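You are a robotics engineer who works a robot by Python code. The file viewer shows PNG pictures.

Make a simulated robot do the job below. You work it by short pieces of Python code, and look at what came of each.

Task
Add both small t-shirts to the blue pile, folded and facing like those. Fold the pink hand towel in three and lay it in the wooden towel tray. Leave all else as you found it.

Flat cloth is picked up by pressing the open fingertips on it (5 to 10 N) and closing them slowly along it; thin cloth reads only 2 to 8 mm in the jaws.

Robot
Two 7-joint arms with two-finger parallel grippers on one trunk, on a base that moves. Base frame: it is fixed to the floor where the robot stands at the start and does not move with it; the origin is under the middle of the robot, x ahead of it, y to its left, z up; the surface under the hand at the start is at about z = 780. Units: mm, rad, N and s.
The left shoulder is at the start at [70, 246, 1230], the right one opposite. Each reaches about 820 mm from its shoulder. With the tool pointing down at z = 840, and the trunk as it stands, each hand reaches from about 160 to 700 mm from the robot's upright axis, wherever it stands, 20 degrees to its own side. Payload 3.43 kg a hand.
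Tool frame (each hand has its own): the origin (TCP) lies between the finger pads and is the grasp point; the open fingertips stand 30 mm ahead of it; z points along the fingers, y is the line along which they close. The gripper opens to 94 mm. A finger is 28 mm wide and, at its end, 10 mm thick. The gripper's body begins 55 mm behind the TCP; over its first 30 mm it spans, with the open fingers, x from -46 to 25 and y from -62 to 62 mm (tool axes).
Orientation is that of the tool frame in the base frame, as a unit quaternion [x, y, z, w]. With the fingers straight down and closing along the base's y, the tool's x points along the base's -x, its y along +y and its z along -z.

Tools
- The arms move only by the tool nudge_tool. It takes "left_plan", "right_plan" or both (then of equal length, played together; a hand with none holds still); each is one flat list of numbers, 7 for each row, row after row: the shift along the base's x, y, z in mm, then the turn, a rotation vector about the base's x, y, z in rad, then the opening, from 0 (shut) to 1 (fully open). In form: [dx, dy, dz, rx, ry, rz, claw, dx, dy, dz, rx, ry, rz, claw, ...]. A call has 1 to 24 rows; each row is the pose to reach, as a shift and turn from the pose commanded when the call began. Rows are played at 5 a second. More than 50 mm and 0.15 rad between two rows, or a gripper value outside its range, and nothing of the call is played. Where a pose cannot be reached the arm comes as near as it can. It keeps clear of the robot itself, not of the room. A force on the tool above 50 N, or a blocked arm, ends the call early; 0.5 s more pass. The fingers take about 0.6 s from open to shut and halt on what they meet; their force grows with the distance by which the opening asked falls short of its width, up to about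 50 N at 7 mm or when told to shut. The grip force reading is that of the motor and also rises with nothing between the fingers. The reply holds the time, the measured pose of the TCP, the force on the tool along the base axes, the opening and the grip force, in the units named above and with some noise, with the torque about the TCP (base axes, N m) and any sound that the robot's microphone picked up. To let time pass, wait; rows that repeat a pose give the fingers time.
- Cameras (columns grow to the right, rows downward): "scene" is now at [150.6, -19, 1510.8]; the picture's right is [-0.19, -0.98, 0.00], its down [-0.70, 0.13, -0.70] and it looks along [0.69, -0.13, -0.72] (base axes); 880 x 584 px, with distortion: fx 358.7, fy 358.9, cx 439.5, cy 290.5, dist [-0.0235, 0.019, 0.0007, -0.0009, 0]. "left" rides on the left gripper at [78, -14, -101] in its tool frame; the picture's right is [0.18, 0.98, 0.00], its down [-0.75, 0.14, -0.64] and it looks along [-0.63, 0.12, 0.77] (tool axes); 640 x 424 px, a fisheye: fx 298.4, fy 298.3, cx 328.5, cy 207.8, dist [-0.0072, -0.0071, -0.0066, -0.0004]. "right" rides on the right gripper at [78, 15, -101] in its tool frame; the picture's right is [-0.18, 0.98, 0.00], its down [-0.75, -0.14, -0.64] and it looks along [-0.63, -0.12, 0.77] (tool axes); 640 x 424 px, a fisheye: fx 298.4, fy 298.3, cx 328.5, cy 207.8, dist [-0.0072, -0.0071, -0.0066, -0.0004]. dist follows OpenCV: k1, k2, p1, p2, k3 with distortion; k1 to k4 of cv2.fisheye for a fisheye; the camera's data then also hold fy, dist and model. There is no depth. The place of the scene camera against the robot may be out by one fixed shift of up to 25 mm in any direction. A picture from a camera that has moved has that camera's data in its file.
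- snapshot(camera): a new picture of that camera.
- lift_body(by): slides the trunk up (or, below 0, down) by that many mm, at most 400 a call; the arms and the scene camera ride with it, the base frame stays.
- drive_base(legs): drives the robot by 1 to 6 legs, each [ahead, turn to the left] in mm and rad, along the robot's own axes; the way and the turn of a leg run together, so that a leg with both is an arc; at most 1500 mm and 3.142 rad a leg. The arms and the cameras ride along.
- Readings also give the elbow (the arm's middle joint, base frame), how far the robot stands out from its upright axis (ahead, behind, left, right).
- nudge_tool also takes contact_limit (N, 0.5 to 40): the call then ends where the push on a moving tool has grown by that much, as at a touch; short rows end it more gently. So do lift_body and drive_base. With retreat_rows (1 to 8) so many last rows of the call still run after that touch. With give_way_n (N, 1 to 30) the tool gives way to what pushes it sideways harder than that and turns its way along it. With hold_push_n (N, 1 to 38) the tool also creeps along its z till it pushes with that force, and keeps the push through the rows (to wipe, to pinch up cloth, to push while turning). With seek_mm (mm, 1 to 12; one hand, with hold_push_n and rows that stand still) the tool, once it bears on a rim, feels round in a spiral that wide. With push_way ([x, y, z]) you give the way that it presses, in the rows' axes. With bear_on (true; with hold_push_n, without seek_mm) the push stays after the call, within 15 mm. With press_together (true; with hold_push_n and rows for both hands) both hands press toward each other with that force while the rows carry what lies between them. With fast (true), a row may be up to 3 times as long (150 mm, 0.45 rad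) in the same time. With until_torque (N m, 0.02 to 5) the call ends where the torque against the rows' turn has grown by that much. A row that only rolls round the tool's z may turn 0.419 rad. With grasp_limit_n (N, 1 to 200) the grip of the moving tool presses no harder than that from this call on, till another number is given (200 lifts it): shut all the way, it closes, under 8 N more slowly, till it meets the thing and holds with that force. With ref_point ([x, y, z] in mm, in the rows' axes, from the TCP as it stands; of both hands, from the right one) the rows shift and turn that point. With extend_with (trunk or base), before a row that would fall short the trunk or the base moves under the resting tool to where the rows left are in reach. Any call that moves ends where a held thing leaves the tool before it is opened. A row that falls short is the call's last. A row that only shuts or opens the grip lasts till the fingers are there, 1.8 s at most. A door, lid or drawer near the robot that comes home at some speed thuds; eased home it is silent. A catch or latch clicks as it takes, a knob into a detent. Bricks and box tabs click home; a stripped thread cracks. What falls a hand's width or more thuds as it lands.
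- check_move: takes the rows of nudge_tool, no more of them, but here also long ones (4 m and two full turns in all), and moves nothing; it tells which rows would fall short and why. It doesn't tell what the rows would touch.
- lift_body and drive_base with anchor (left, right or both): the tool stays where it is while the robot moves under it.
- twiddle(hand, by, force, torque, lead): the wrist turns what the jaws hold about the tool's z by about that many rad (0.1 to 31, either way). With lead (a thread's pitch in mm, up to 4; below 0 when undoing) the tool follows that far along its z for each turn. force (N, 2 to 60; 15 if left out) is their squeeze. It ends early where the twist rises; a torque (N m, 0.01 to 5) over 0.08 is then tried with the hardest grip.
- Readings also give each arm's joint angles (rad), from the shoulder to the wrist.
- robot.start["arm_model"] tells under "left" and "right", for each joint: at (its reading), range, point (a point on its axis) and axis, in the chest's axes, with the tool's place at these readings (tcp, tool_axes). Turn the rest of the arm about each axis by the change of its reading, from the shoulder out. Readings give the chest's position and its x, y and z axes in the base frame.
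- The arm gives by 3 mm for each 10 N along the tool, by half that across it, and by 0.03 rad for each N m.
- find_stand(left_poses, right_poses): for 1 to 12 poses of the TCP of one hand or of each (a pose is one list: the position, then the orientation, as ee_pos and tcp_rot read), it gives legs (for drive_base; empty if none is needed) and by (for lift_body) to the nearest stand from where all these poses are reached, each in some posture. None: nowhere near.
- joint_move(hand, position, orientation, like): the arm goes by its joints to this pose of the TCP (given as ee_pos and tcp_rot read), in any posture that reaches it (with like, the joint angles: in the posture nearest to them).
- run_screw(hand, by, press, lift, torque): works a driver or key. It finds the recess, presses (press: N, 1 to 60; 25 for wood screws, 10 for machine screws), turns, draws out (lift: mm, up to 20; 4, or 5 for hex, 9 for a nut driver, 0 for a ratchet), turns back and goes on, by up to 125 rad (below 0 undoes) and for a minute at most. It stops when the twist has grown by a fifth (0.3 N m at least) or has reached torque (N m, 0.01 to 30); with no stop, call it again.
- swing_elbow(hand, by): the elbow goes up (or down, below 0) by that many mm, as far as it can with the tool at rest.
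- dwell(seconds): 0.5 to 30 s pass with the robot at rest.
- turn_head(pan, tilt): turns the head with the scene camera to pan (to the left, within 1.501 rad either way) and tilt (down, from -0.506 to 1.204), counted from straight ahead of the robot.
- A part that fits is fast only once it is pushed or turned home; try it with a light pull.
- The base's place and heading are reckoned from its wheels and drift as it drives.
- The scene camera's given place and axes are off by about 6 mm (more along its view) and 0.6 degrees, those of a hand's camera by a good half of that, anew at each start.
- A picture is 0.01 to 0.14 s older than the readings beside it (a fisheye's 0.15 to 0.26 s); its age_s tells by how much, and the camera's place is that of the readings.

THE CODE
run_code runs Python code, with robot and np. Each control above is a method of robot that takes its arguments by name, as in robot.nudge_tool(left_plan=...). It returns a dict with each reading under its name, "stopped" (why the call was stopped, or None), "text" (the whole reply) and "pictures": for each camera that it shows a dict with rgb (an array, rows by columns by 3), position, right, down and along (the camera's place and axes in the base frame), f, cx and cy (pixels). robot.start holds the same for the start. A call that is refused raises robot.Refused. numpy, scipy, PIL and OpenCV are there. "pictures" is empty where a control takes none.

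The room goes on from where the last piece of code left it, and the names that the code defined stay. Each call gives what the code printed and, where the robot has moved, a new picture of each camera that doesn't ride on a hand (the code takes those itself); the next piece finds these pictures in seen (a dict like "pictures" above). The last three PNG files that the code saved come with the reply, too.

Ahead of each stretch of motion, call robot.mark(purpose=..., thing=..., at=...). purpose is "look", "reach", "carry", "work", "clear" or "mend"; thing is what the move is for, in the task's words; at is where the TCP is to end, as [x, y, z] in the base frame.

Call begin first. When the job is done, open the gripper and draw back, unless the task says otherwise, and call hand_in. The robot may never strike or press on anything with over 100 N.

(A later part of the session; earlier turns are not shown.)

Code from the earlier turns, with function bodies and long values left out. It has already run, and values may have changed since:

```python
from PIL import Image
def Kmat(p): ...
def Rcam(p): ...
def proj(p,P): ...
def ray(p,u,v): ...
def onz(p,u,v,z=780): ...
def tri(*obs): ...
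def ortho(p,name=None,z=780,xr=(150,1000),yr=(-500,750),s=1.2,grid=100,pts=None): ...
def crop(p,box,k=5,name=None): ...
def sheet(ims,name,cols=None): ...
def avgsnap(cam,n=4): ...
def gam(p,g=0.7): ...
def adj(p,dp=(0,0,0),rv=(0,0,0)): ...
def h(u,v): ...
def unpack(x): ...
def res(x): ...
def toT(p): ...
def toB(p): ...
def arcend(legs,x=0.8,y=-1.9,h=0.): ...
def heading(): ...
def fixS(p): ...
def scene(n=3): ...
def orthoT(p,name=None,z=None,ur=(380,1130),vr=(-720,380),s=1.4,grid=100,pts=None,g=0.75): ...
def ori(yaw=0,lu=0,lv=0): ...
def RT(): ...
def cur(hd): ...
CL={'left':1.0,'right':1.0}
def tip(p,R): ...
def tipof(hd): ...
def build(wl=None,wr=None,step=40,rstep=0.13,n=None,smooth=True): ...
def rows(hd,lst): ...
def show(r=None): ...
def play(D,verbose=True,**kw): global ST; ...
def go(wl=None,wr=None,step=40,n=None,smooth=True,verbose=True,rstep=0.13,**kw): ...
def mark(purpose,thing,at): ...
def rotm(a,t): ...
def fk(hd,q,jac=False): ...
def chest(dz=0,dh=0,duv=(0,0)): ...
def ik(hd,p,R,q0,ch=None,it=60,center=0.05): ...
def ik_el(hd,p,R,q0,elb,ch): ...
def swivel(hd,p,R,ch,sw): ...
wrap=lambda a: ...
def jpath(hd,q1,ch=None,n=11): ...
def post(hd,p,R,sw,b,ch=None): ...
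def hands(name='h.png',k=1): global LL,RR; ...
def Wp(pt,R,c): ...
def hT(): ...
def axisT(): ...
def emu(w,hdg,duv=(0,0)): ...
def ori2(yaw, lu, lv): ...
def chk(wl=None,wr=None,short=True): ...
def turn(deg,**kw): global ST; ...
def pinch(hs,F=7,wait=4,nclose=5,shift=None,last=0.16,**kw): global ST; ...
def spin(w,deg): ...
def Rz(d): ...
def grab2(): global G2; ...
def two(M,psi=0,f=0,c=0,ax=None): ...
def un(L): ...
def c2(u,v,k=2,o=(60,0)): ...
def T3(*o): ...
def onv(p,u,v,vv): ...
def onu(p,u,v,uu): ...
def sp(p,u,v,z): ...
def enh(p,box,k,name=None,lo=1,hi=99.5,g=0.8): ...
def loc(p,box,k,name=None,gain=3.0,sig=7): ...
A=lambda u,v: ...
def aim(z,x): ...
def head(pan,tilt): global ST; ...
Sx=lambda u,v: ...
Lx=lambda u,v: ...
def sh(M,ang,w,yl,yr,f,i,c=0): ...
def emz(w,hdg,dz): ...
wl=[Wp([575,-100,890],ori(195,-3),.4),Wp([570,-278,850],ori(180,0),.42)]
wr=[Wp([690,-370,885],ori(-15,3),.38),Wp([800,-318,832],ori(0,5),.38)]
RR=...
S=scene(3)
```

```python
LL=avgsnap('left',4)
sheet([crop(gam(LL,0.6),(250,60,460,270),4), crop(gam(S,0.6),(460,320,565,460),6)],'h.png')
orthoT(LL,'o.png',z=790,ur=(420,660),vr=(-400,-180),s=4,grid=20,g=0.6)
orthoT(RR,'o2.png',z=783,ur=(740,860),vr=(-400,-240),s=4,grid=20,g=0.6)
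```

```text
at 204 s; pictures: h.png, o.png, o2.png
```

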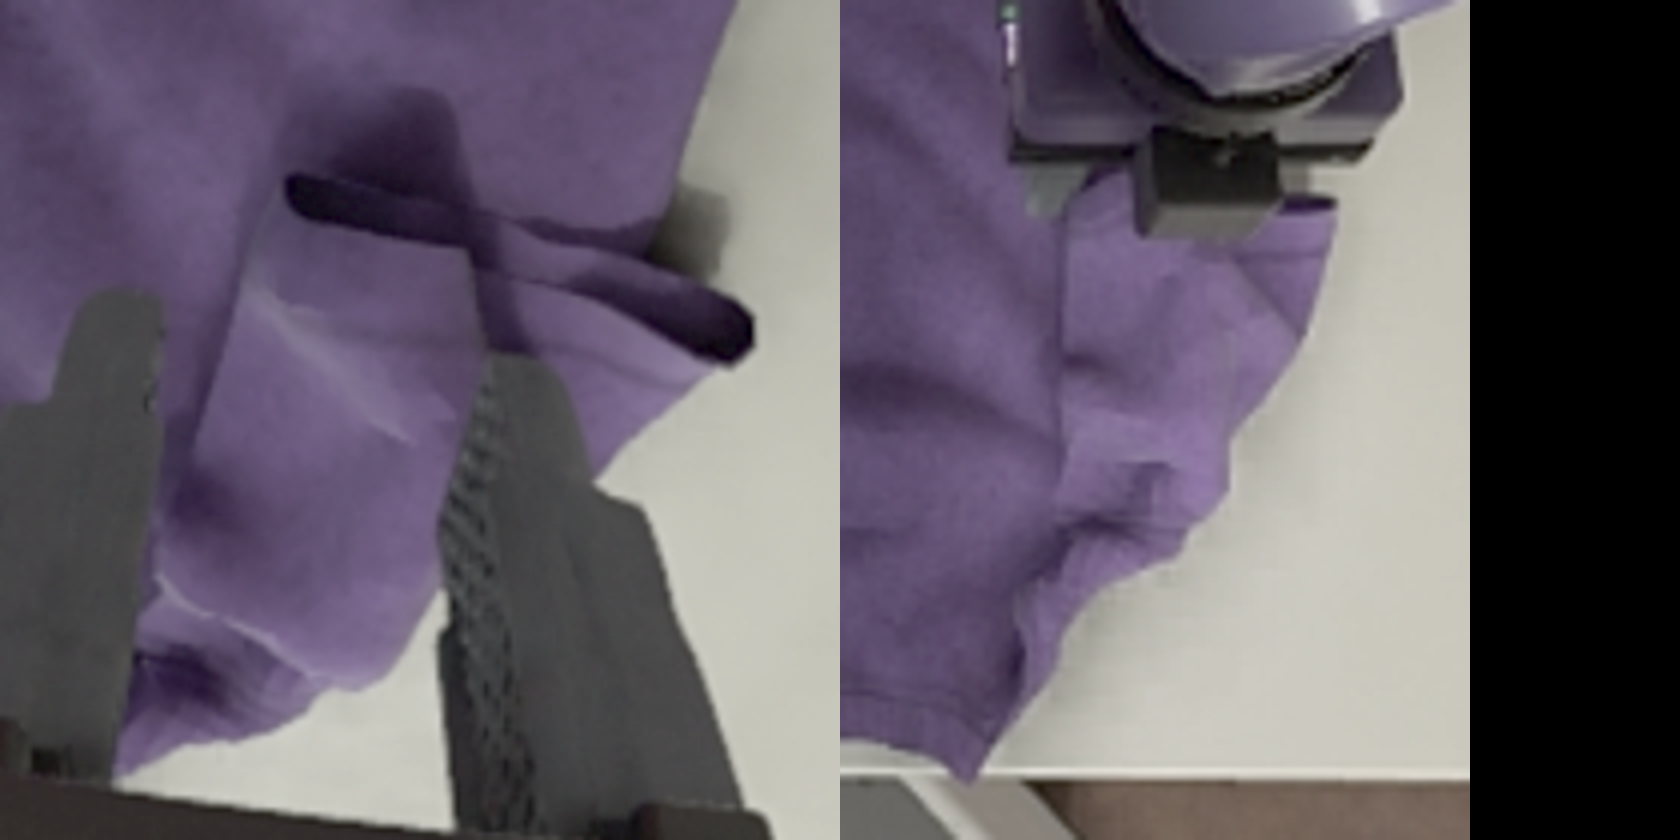

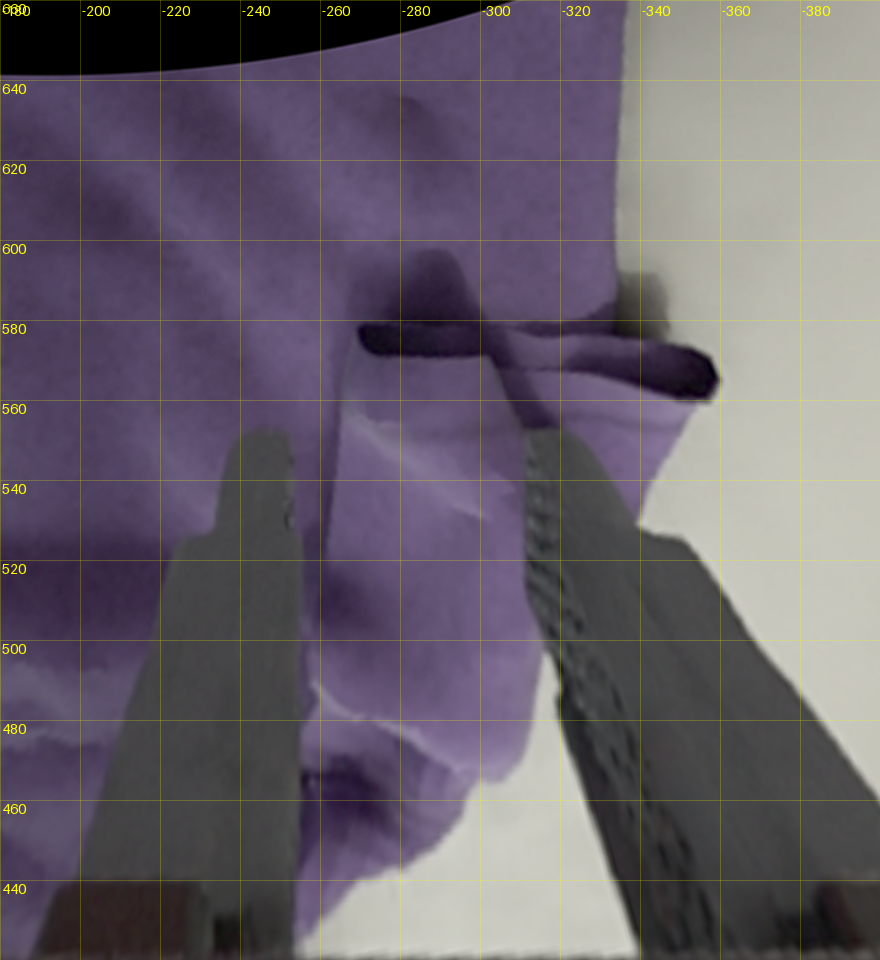

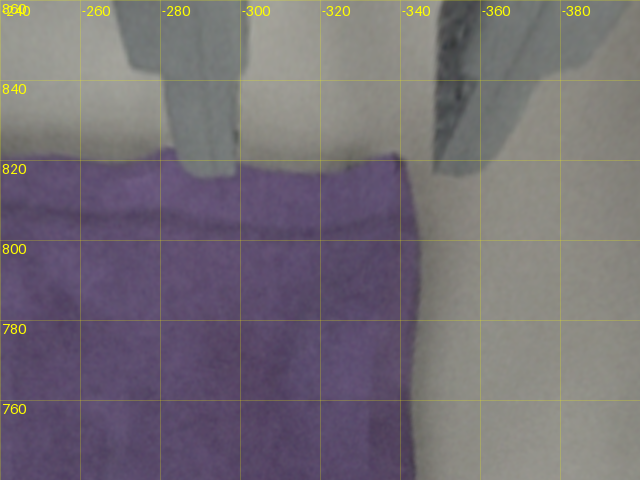

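```python
wl0=[Wp((561,-279,787.5),ori(180),CL['left'])]
wr0=[Wp((802,-322.5,788),ori(0,5),CL['right'])]
chk(wl0,wr0)
WL=[Wp((545,-285,840),ori(185),0),Wp((505,-320,903),ori(205),0),Wp((500,-269,918),ori(222,0,-3),0),Wp((503,-185,893),ori(235,0,-8),0),Wp((505,-128,812),ori(238,0,-12),0)]
WR=[Wp((802,-303,797),ori2(0,6,0),0),Wp((802,-295,808),ori2(0,8,-6),0),Wp((802,-275,816),ori2(0,10,-18),0),Wp((802,-257,813),ori2(0,12,-30),0),Wp((802,-246,805),ori2(0,12,-38),0)]
chk(WL,WR)
WL2=[Wp((505,-126,806),ori(238,0,-12),.3),Wp((505,-115,850),ori(230,0,-8),.38)]
WR2=[Wp((802,-243,803),ori2(0,12,-36),.22),Wp((802,-205,797),ori2(0,12,-8),.22)]
chk(WL+WL2,WR+WR2)
```

```text
every row is in reach
every row is in reach
every row is in reach
at 204 s; pictures: scene
```

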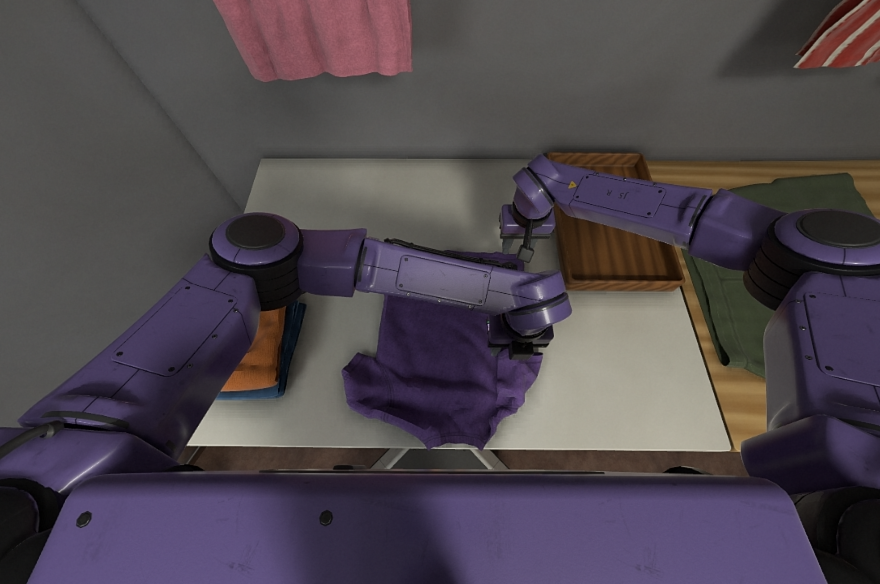

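```python
mark('reach','purple t-shirt (right sleeve and hem corner)',(561,-279,817))
go(wl0,wr0,step=25)
pinch(['right'],F=7,shift={'right':[0,16,0]})
hands('h.png',1)
```

```text
left tcp [ 561.7 -279.3  817.6] tip [ 561.8 -279.4  787.6] z [ 0. -0. -1.] F [-0.3  0.8  0.4] open 39.2 grip 0.0 elb [ 568.   43. 1106.] q [ 1.15 -0.08  1.29  1.48  0.7   1.56  1.22]
right tcp [ 799.6 -323.4  817.4] tip [ 802.2 -323.3  787.5] z [ 0.09  0.   -1.  ] F [ 0.7 -0.1  0.1] open 34.4 grip 0.2 elb [ 559. -526. 1154.] q [ 1.31  0.56  1.31  1.33  1.01  1.26 -2.62]
t 205.0 stopped None chest z 1229.4
["left joints allow a turn about the tool's z of: [4.363, -2.443]", "right joints allow a turn about the tool's z of: [6.283, -0.349]"]
left tcp [ 561.2 -279.2  818. ] tip [ 561.4 -279.3  788. ] z [ 0.01 -0.   -1.  ] F [-0.3  0.6  0.7] open 39.2 grip 0.0 elb [ 568.   43. 1106.] q [ 1.15 -0.08  1.29  1.48  0.7   1.55  1.22]
right tcp [ 799.8 -307.5  813.3] tip [ 802.5 -307.5  783.4] z [ 0.09 -0.   -1.  ] F [ 0.  -2.1  6.9] open 4.8 grip 6.9 elb [ 565. -514. 1150.] q [ 1.3   0.51  1.3   1.3   1.    1.25 -2.6 ]
t 212.1 stopped None chest z 1229.2
["right joints allow a turn about the tool's z of: [6.283, -0.349]"]
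at 212 s; pictures: scene, h.png
```

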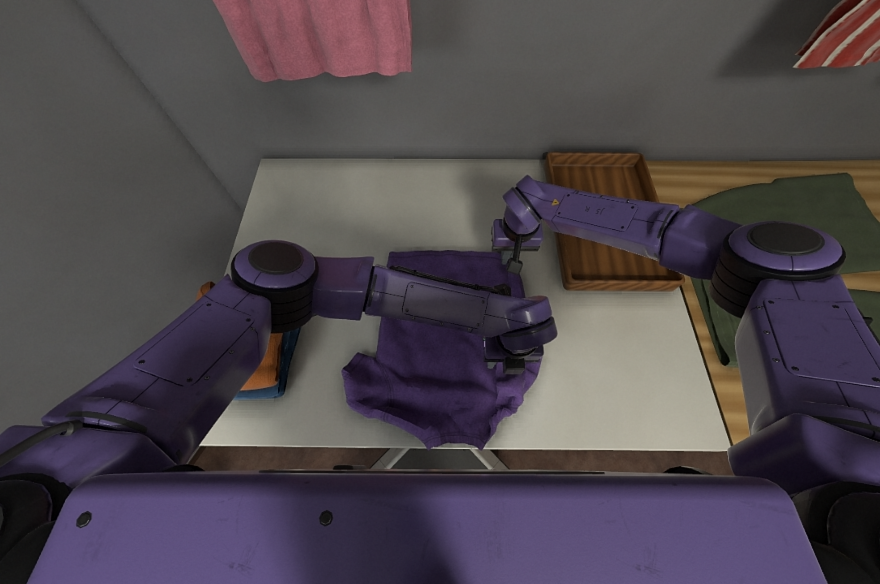

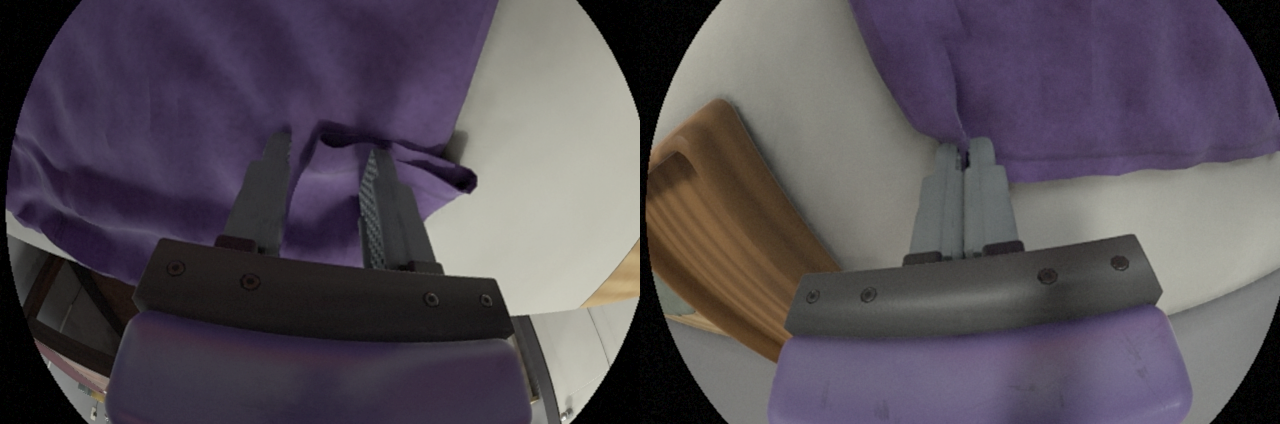

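```python
R_=ori(180)
wl=[Wp((561,-279+12*f,787.3),R_,c) for f,c in ((.17,.35),(.33,.28),(.5,.21),(.62,.16),(1,0),(1,0))]
go(wl,None,n=[1]*6,smooth=False)
LL=avgsnap('left',3);crop(gam(LL,0.6),(230,60,480,270),4,'h.png')
```

```text
left tcp [ 560.3 -266.9  817.1] tip [ 560.3 -267.1  787.1] z [-0.   -0.01 -1.  ] F [-0.2 -0.9  0.8] open 2.2 grip 49.7 elb [ 570.   55. 1106.] q [ 1.16 -0.04  1.28  1.53  0.7   1.55  1.23]
right tcp [ 799.8 -307.5  813.3] tip [ 802.5 -307.6  783.4] z [ 0.09 -0.   -1.  ] F [ 0.3 -1.8  6.7] open 4.8 grip 6.6 elb [ 565. -514. 1150.] q [ 1.3   0.51  1.3   1.3   1.    1.25 -2.6 ]
t 213.8 stopped None chest z 1229.3
["left joints allow a turn about the tool's z of: [4.363, -2.443]"]
at 214 s; pictures: scene, h.png
```

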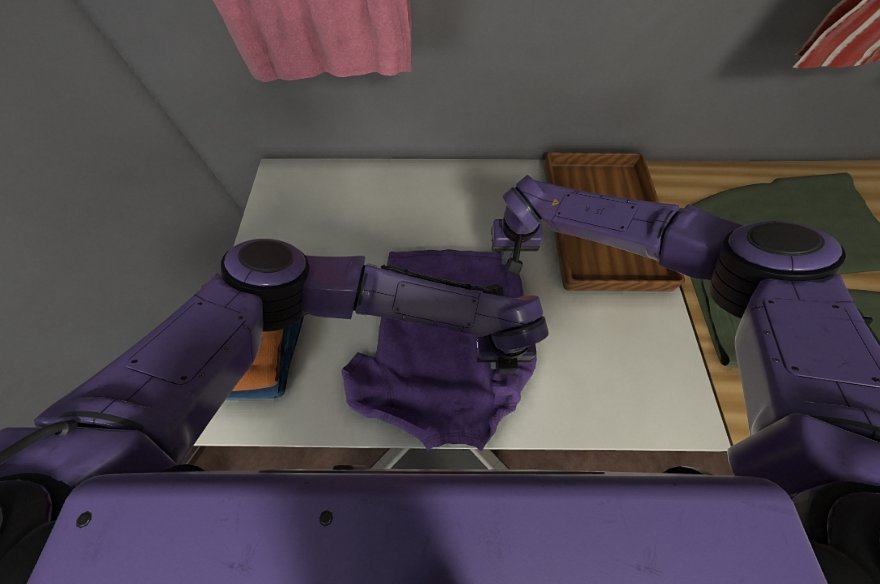

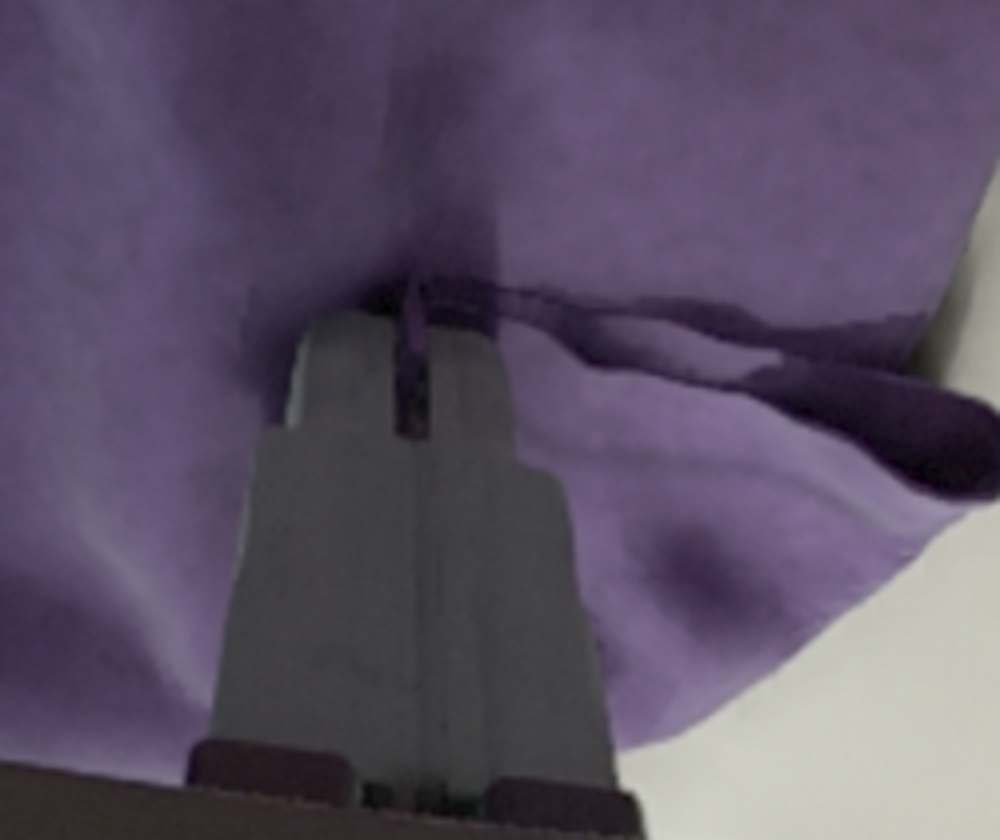

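```python
mark('work','purple t-shirt: fold right side in',(505,-128,842))
go(WL[:2],WR[:2],step=28)
S=scene(2);crop(gam(S,0.7),(330,200,590,470),4,'s.png');hands('h.png',1)
```

```text
left tcp [ 506.2 -320.   932.9] tip [ 506.1 -319.9  902.9] z [-0.  0. -1.] F [-0.3  1.6 -0.4] open 2.2 grip 50.2 elb [ 574.    8. 1143.] q [ 1.27 -0.2   1.45  1.64  0.68  1.86  1.7 ]
right tcp [ 797.9 -291.2  833.9] tip [ 801.9 -294.3  804.3] z [ 0.13 -0.1  -0.99] F [0.6 0.2 0.4] open 4.8 grip 6.0 elb [ 575. -501. 1167.] q [ 1.38  0.46  1.24  1.36  0.91  1.35 -2.49]
t 215.9 stopped None chest z 1229.3
["left joints allow a turn about the tool's z of: [4.887, -1.92]", "right joints allow a turn about the tool's z of: [6.283, -0.524]"]
at 216 s; pictures: scene, s.png, h.png
```

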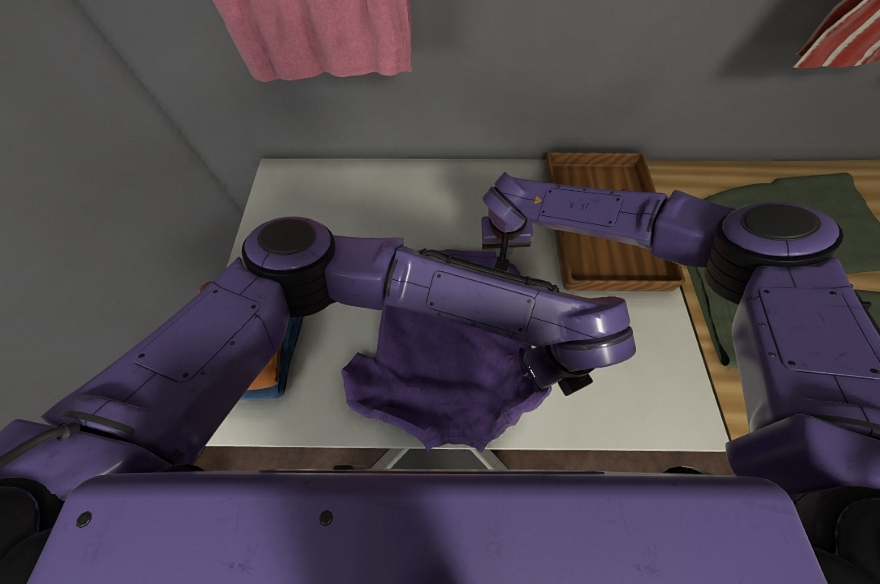

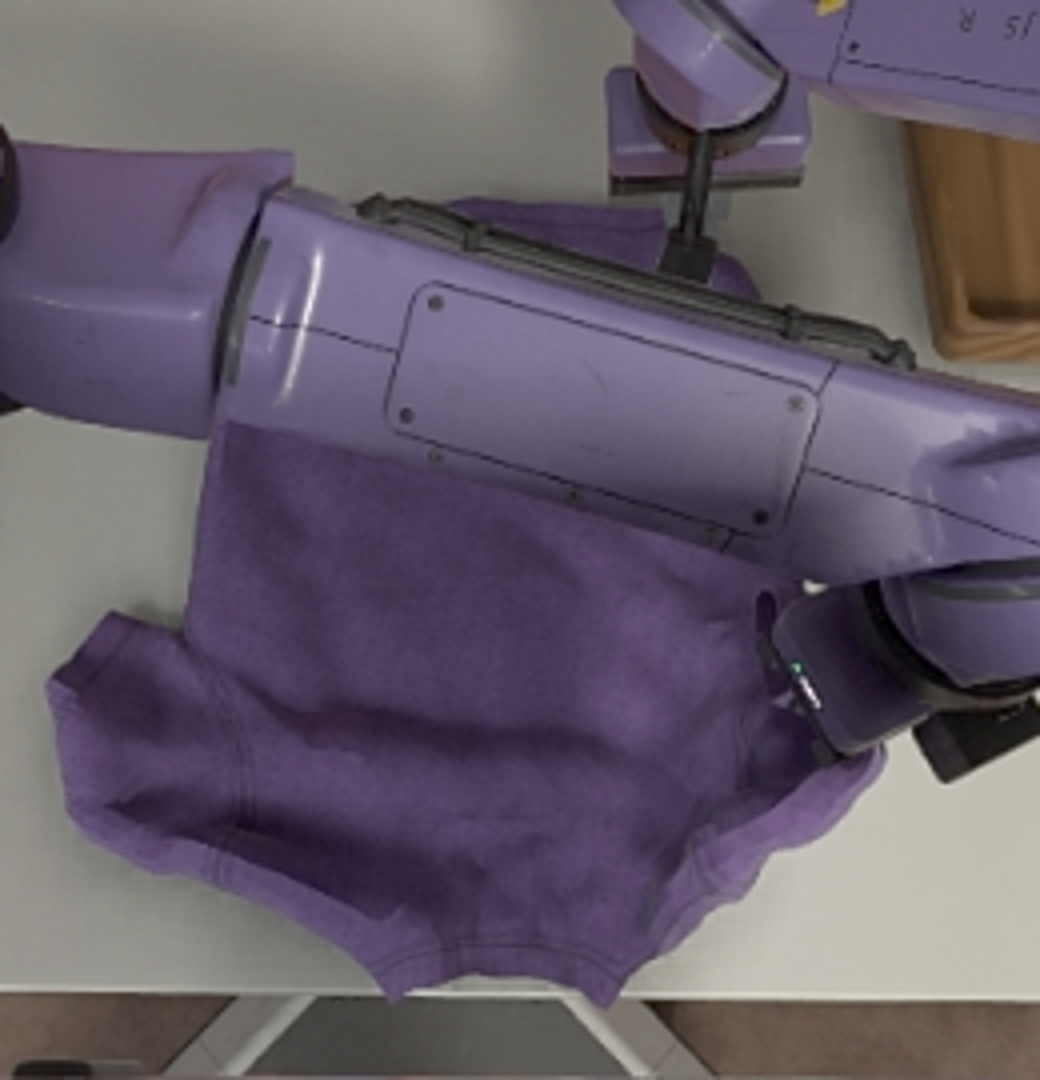

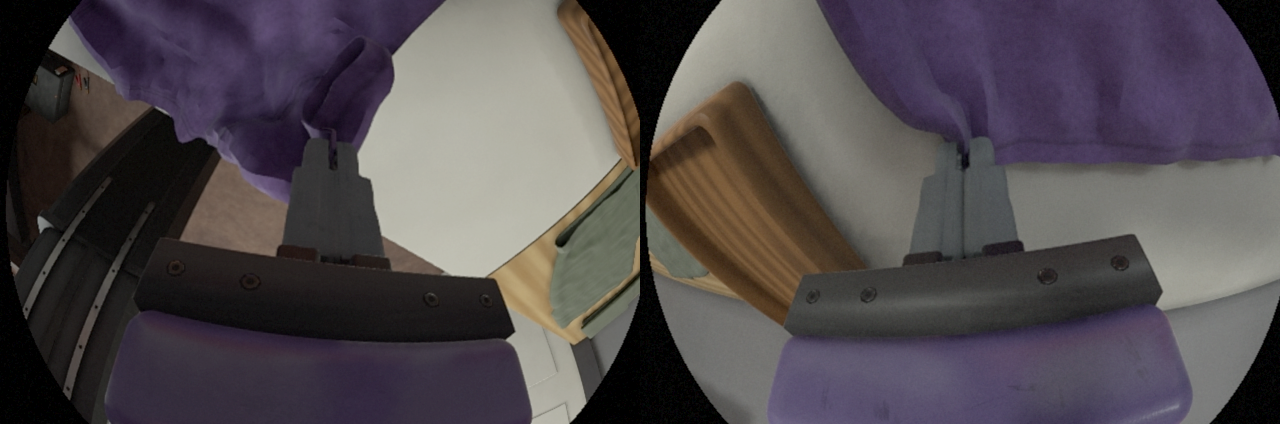

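```python
WL[4]=Wp((512,-135,812),ori(238,0,-12),0)
go(WL[2:],WR[2:],step=30)
S=scene(2);orthoT(S,'o.png',z=788,ur=(380,900),vr=(-450,100),s=2,grid=50);hands('h.png',1)
```

```text
left tcp [ 511.6 -128.3  841. ] tip [ 511.6 -134.6  811.7] z [ 0.   -0.21 -0.98] F [-0.8  0.8  0.1] open 2.2 grip 50.5 elb [ 505.  244. 1072.] q [0.91 0.64 1.46 2.2  0.38 1.53 2.18]
right tcp [ 795.5 -228.2  828.1] tip [ 801.7 -246.3  805. ] z [ 0.21 -0.6  -0.77] F [1.  3.4 1.8] open 4.6 grip 5.6 elb [ 585. -336. 1159.] q [ 1.38 -0.13  0.92  0.91  0.77  1.76 -2.56]
t 218.8 stopped None chest z 1229.2
["left joints allow a turn about the tool's z of: [6.283, -2.269]", "right joints allow a turn about the tool's z of: [6.109, -0.524]"]
at 220 s; pictures: scene, o.png, h.png
```

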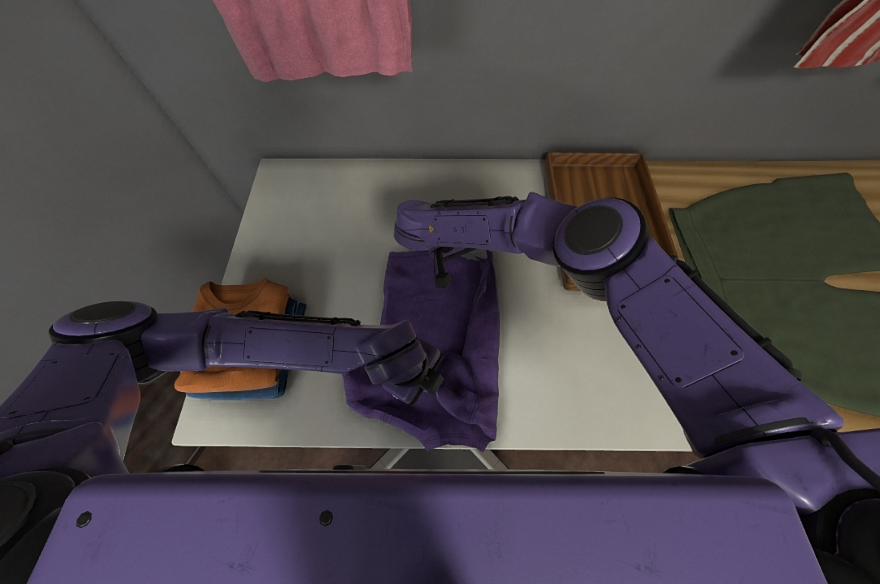

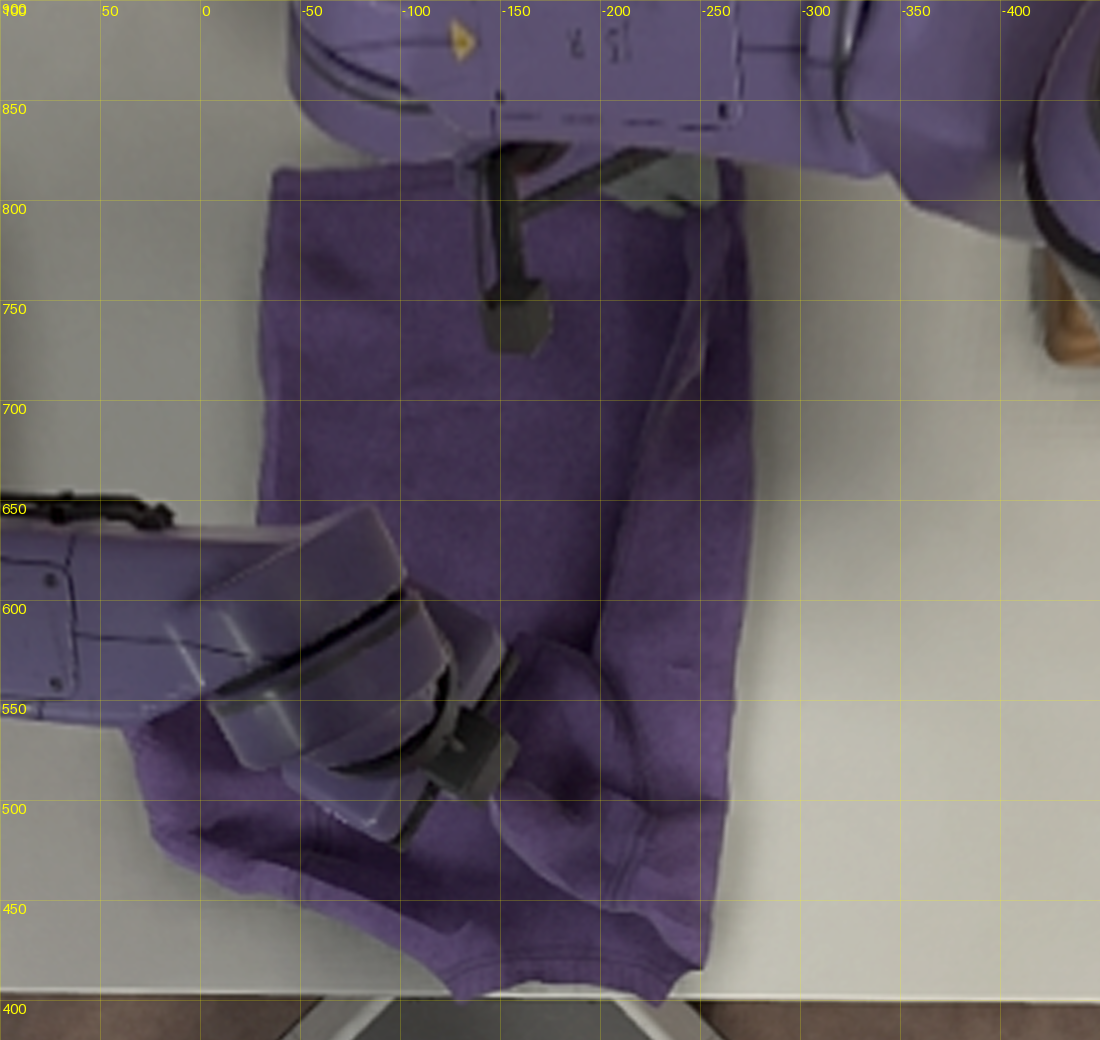

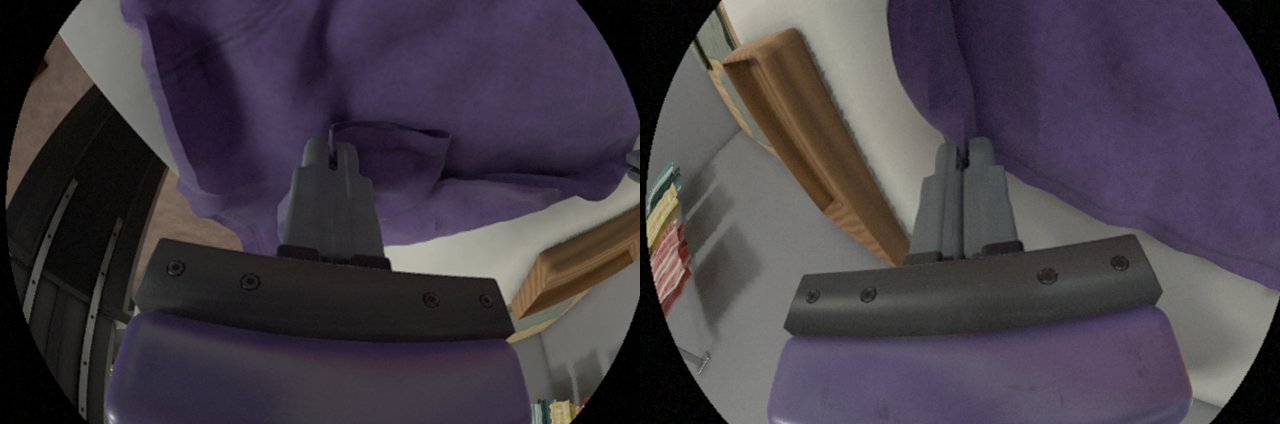

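```python
for y in (0,-180):
  for lu in (10,15,19):
    print(y,lu,end=' ')
    w=[Wp((802,-205,797),ori2(0,12,-8),.22),Wp((800,-150,850),ori2(y/3,12,0),.3),Wp((800,-100,850),ori2(2*y/3,lu,0),.3),Wp((800,-52,835),ori2(y,lu,0),.38),Wp((800,-52,783),ori2(y,lu,0),.38),Wp((800,-88,816),ori2(y,lu,18),0),Wp((800,-115,805),ori2(y,12,38),0)]
    chk(None,w)
for lv in (0,-6):
    w=[Wp((515,-100,850),ori(225,0,-8),.38),Wp((520,15,850),ori(195,0,lv),.4),Wp((520,15,783),ori(195,0,lv),.4),Wp((520,-95,880),ori(180,0,0),.4),Wp((520,-190,812),ori(165,0,15),.4)]
    chk(w,None)
```

```text
0 10 every row is in reach
0 15 every row is in reach
0 19 every row is in reach
-180 10 right: row 4 (row 4: the arm would meet the robot's body; short by 38.0 mm and 3.944
-180 15 right: row 4, 5, 6, 7 (row 4: the arm would meet the robot's body; short by 34.0 mm and 3.578
-180 19 right: row 4, 5, 6, 7 (row 4: the arm would meet the robot's body; short by 31.0 mm and 3.316
every row is in reach
every row is in reach
at 222 s; pictures: scene
```

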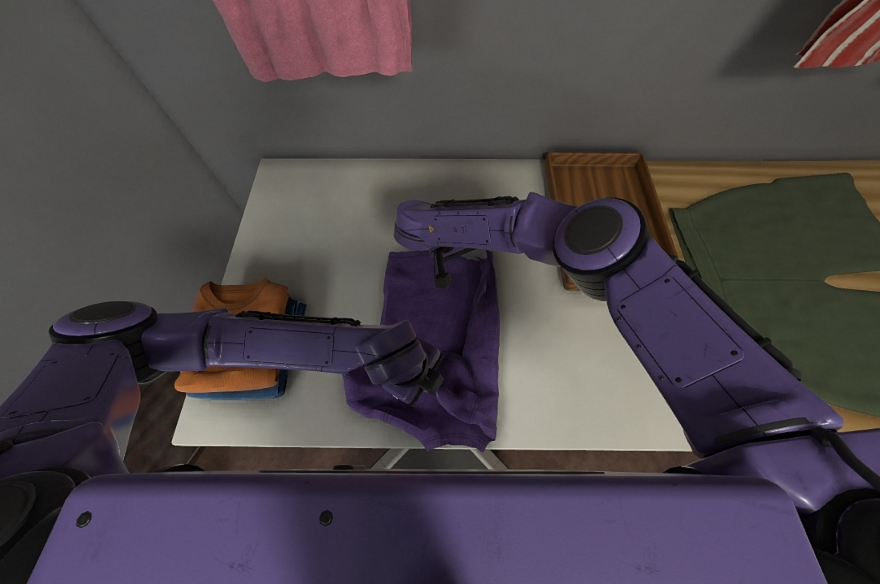

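```python
mark('clear','purple t-shirt',(512,-140,870))
wl=[Wp((512,-141,804),ori(238,0,-12),0),Wp((512,-141,803),ori(238,0,-12),.25),Wp((513,-132,815),ori(235,0,-10),.3),Wp((515,-105,852),ori(225,0,-6),.36)]
wr=[Wp((802,-246,804),ori2(0,12,-38),0),Wp((802,-243,802),ori2(0,12,-37),.22),Wp((802,-225,798),ori2(0,12,-22),.22),Wp((802,-192,796),ori2(0,12,-7),.22)]
go(wl,wr,n=[2,2,3,3],verbose=False)
mark('reach','purple t-shirt (left sleeve and hem corner)',(520,15,880))
wl=[Wp((517,-50,865),ori(212,0,-3),.4),Wp((520,15,852),ori(195,0,0),.42)]
wr=[Wp((801,-150,832),ori2(0,11,0),.3),Wp((799,-56,830),ori2(0,10,0),.38)]
go(wl,wr,step=35)
S=scene(2);orthoT(S,'o.png',z=788,ur=(380,900),vr=(-450,100),s=2,grid=50);hands('h.png',1)
```

```text
left tcp [519.7  15.1 882.2] tip [519.7  15.1 852.2] z [-0.  0. -1.] F [-0.4  1.2  1. ] open 40.2 grip 0.0 elb [ 469.  332. 1172.] q [1.29 1.05 1.22 2.44 0.55 1.57 1.29]
right tcp [793.3 -55.8 859.1] tip [798.5 -55.8 829.6] z [ 0.17  0.   -0.98] F [ 0.5 -0.2  0.3] open 36.6 grip 0.0 elb [ 579. -318. 1151.] q [ 1.32 -0.18  1.32  0.84  0.96  1.39 -2.42]
t 226.9 stopped None chest z 1228.1
["left joints allow a turn about the tool's z of: [6.283, -2.618]", "right joints allow a turn about the tool's z of: [5.76, -0.524]"]
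at 227 s; pictures: scene, o.png, h.png
```

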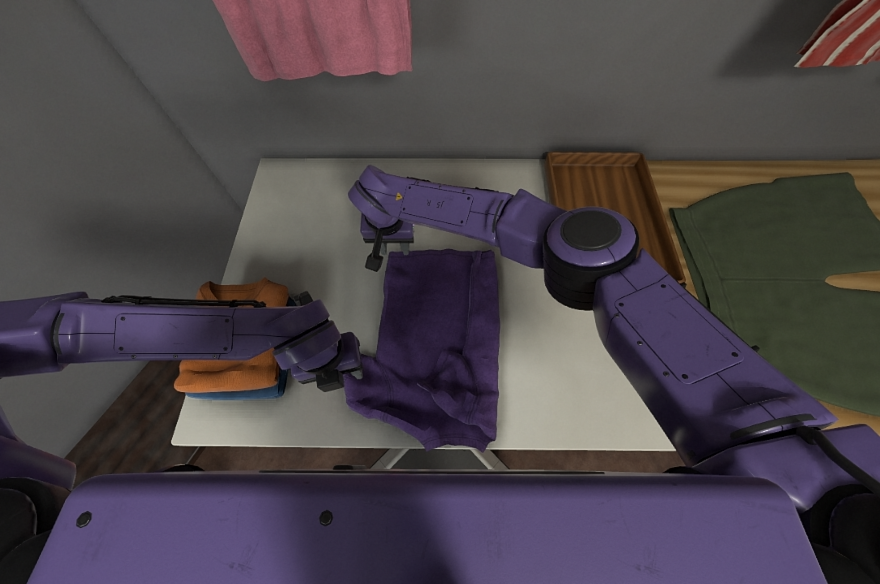

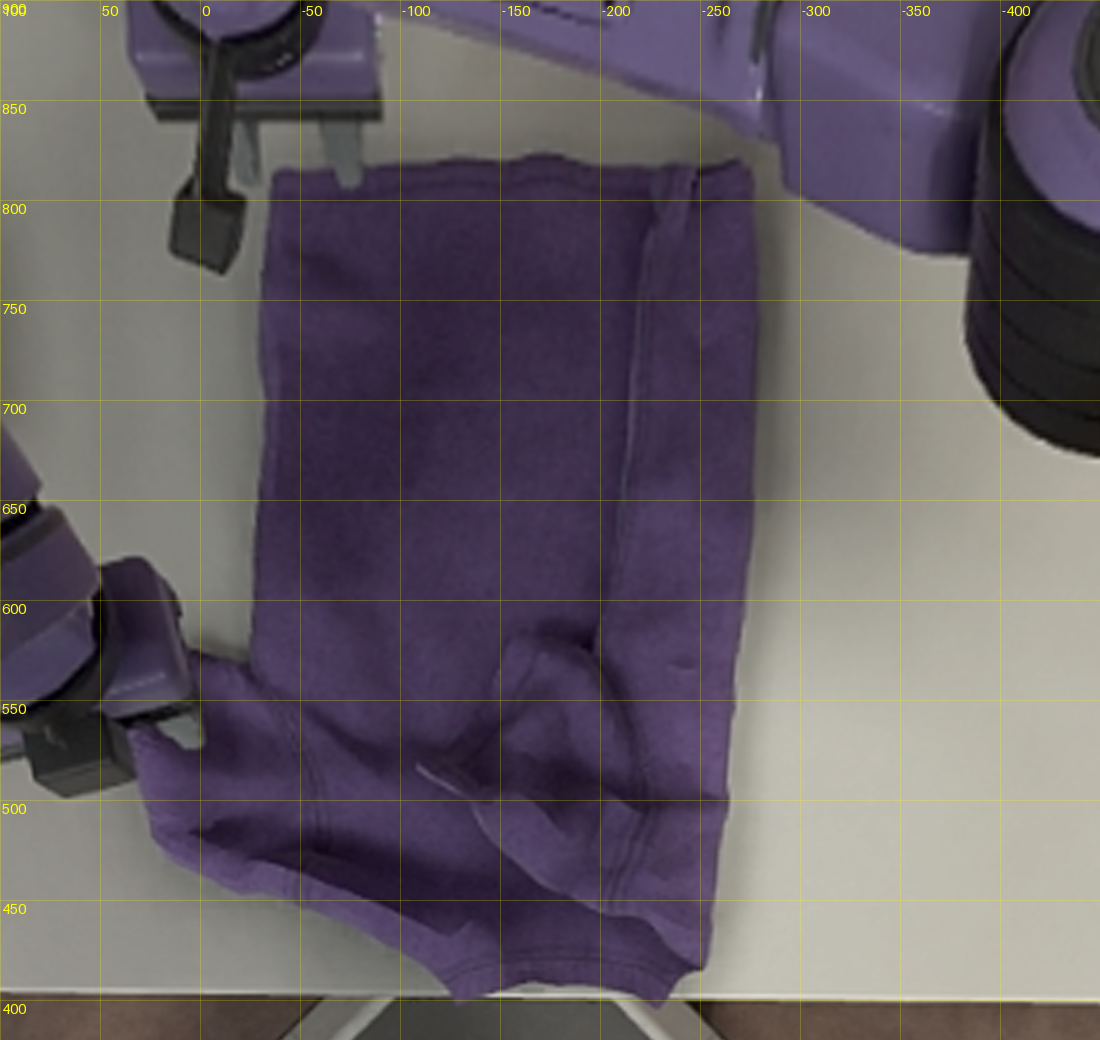

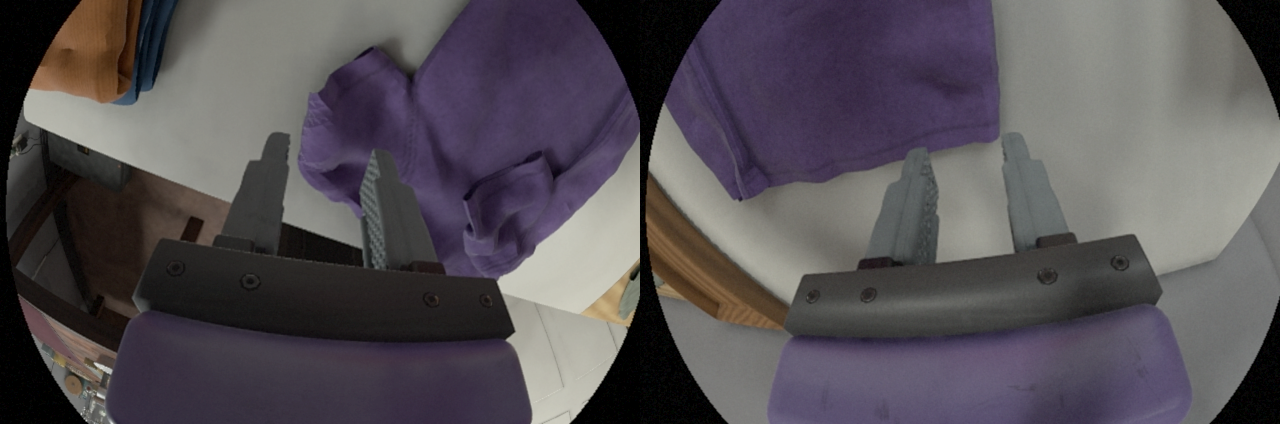

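```python
LL=avgsnap('left',4);RR=avgsnap('right',3)
crop(gam(LL,0.6),(270,20,570,290),4,'h.png')
orthoT(LL,'o.png',z=792,ur=(420,620),vr=(-100,90),s=4,grid=20,g=0.6)
orthoT(RR,'o2.png',z=783,ur=(740,860),vr=(-300,0),s=4,grid=20,g=0.6)
```

```text
at 227 s; pictures: h.png, o.png, o2.png
```

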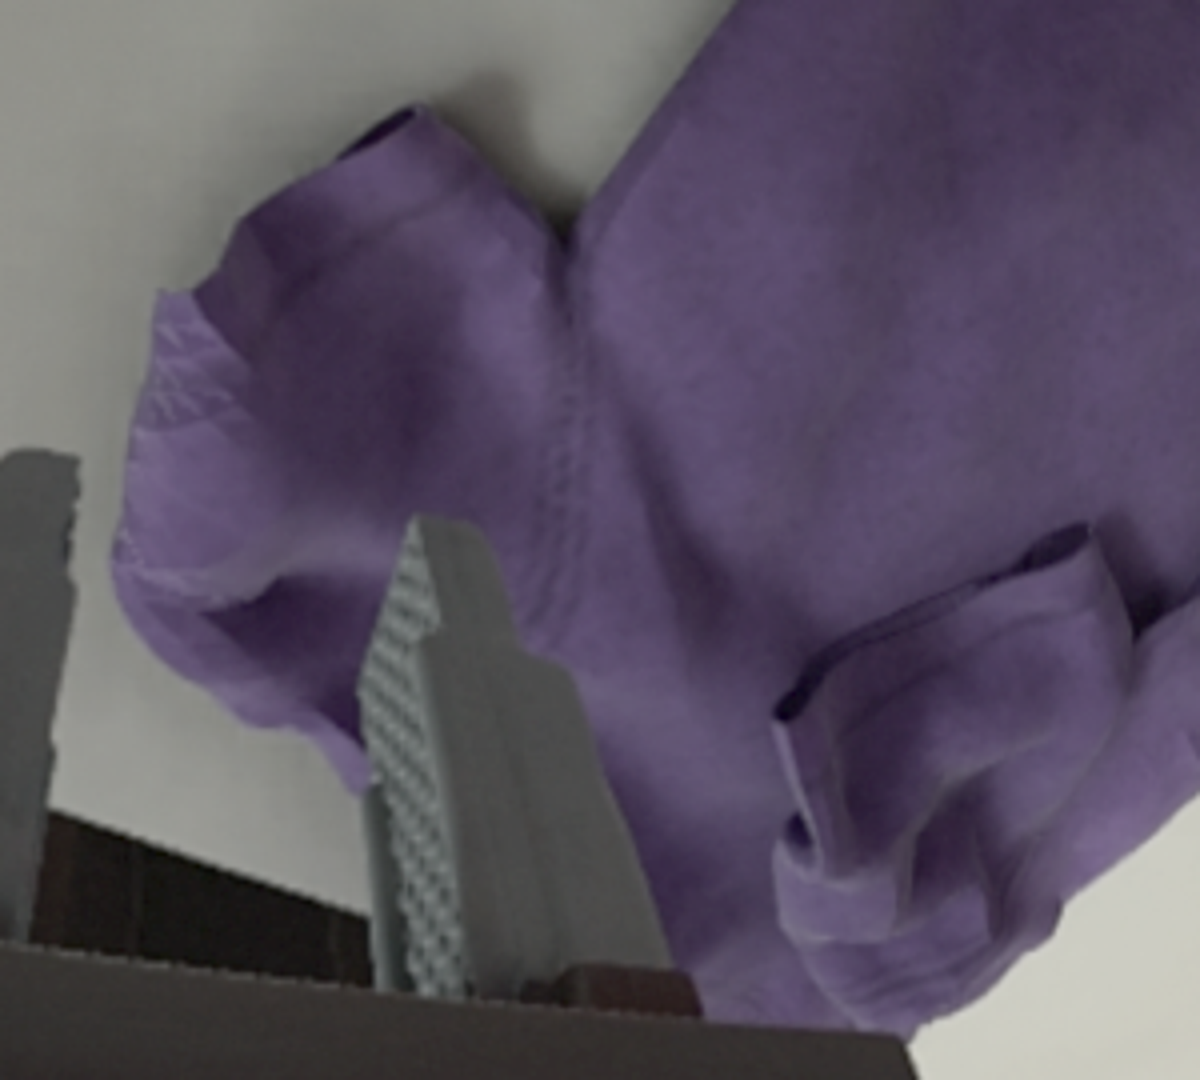

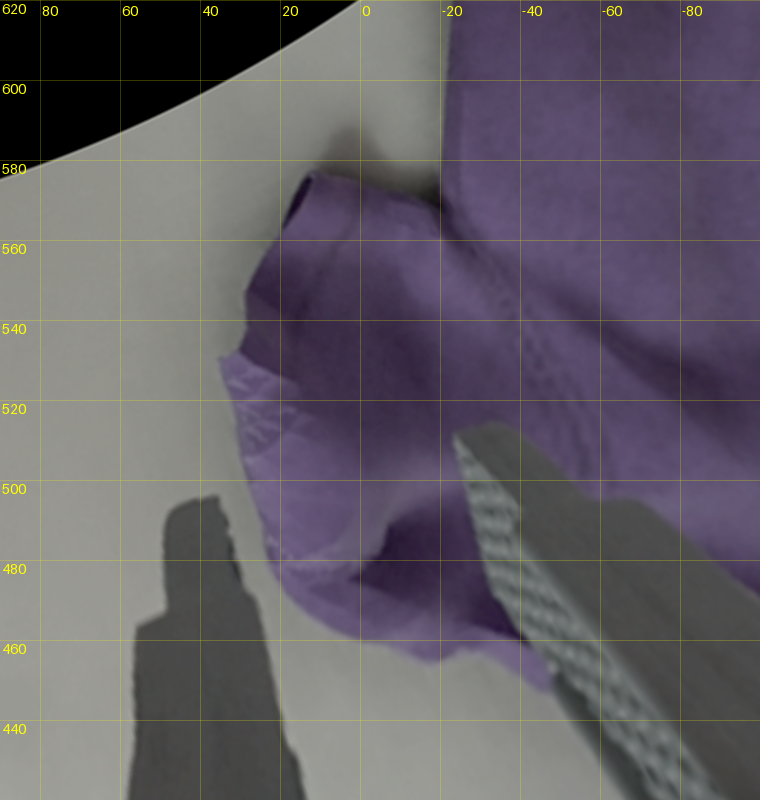

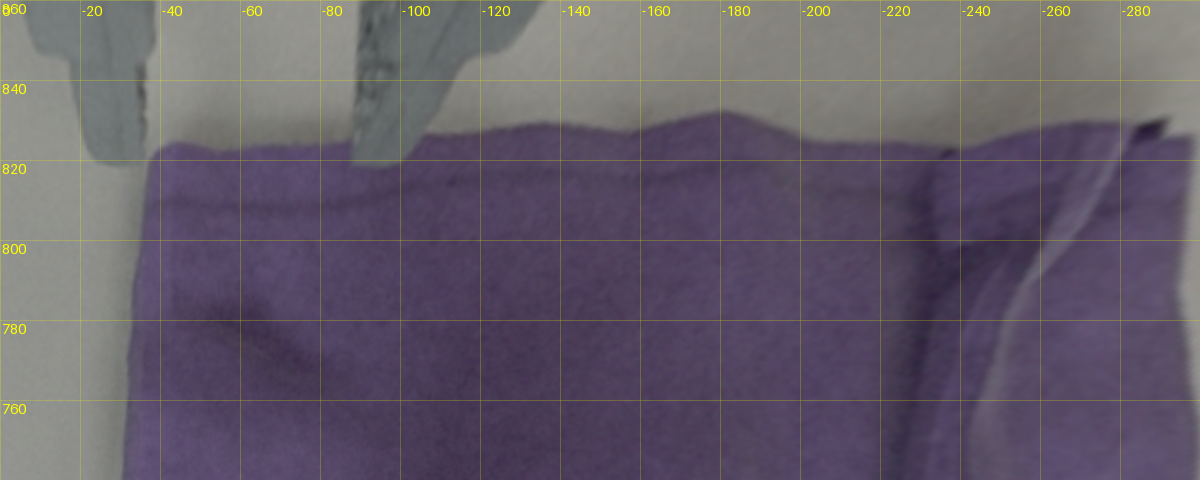

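```python
mark('reach','purple t-shirt (left sleeve and hem corner)',(511,11,816))
wl0=[Wp((511,11,789),ori(195),.42)]
wr0=[Wp((804,-55.5,788),ori2(0,10,0),.345)]
WL=[Wp((514,-15,825),ori(192,0,0),0),Wp((514,-50,850),ori(186,0,3),0),Wp((514,-93,858),ori(180,0,8),0),Wp((514,-138,843),ori(172,0,16),0),Wp((514,-166,815),ori(166,0,22),0)]
WR=[Wp((804,-73,798),ori2(0,10,0),0),Wp((804,-82,808),ori2(0,10,8),0),Wp((804,-97,813),ori2(0,10,18),0),Wp((804,-109,811),ori2(0,10,30),0),Wp((804,-116,804),ori2(0,10,40),0)]
if chk(wl0+WL,wr0+WR):
    go(wl0,wr0,step=25,verbose=False)
    pinch(['left','right'],F=7,wait=3,shift={'left':[4,-16,0],'right':[0,-14,0]})
    hands('h.png',1)
```

```text
every row is in reach
left tcp [514.5  -4.9 813.9] tip [514.7  -4.7 783.9] z [ 0.01  0.01 -1.  ] F [-2.2  2.7  7.7] open 4.4 grip 9.5 elb [ 489.  303. 1132.] q [1.13 0.89 1.18 2.27 0.42 1.48 1.4 ]
right tcp [798.1 -68.2 814.2] tip [803.5 -68.2 784.7] z [ 0.18  0.   -0.98] F [1.  1.2 6.7] open 2.4 grip 49.8 elb [ 567. -308. 1127.] q [ 1.22 -0.21  1.3   0.7   0.96  1.29 -2.45]
t 235.7 stopped None chest z 1228.6
["left joints allow a turn about the tool's z of: [6.283, -2.618]", "right joints allow a turn about the tool's z of: [5.76, -0.524]"]
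at 236 s; pictures: scene, h.png
```

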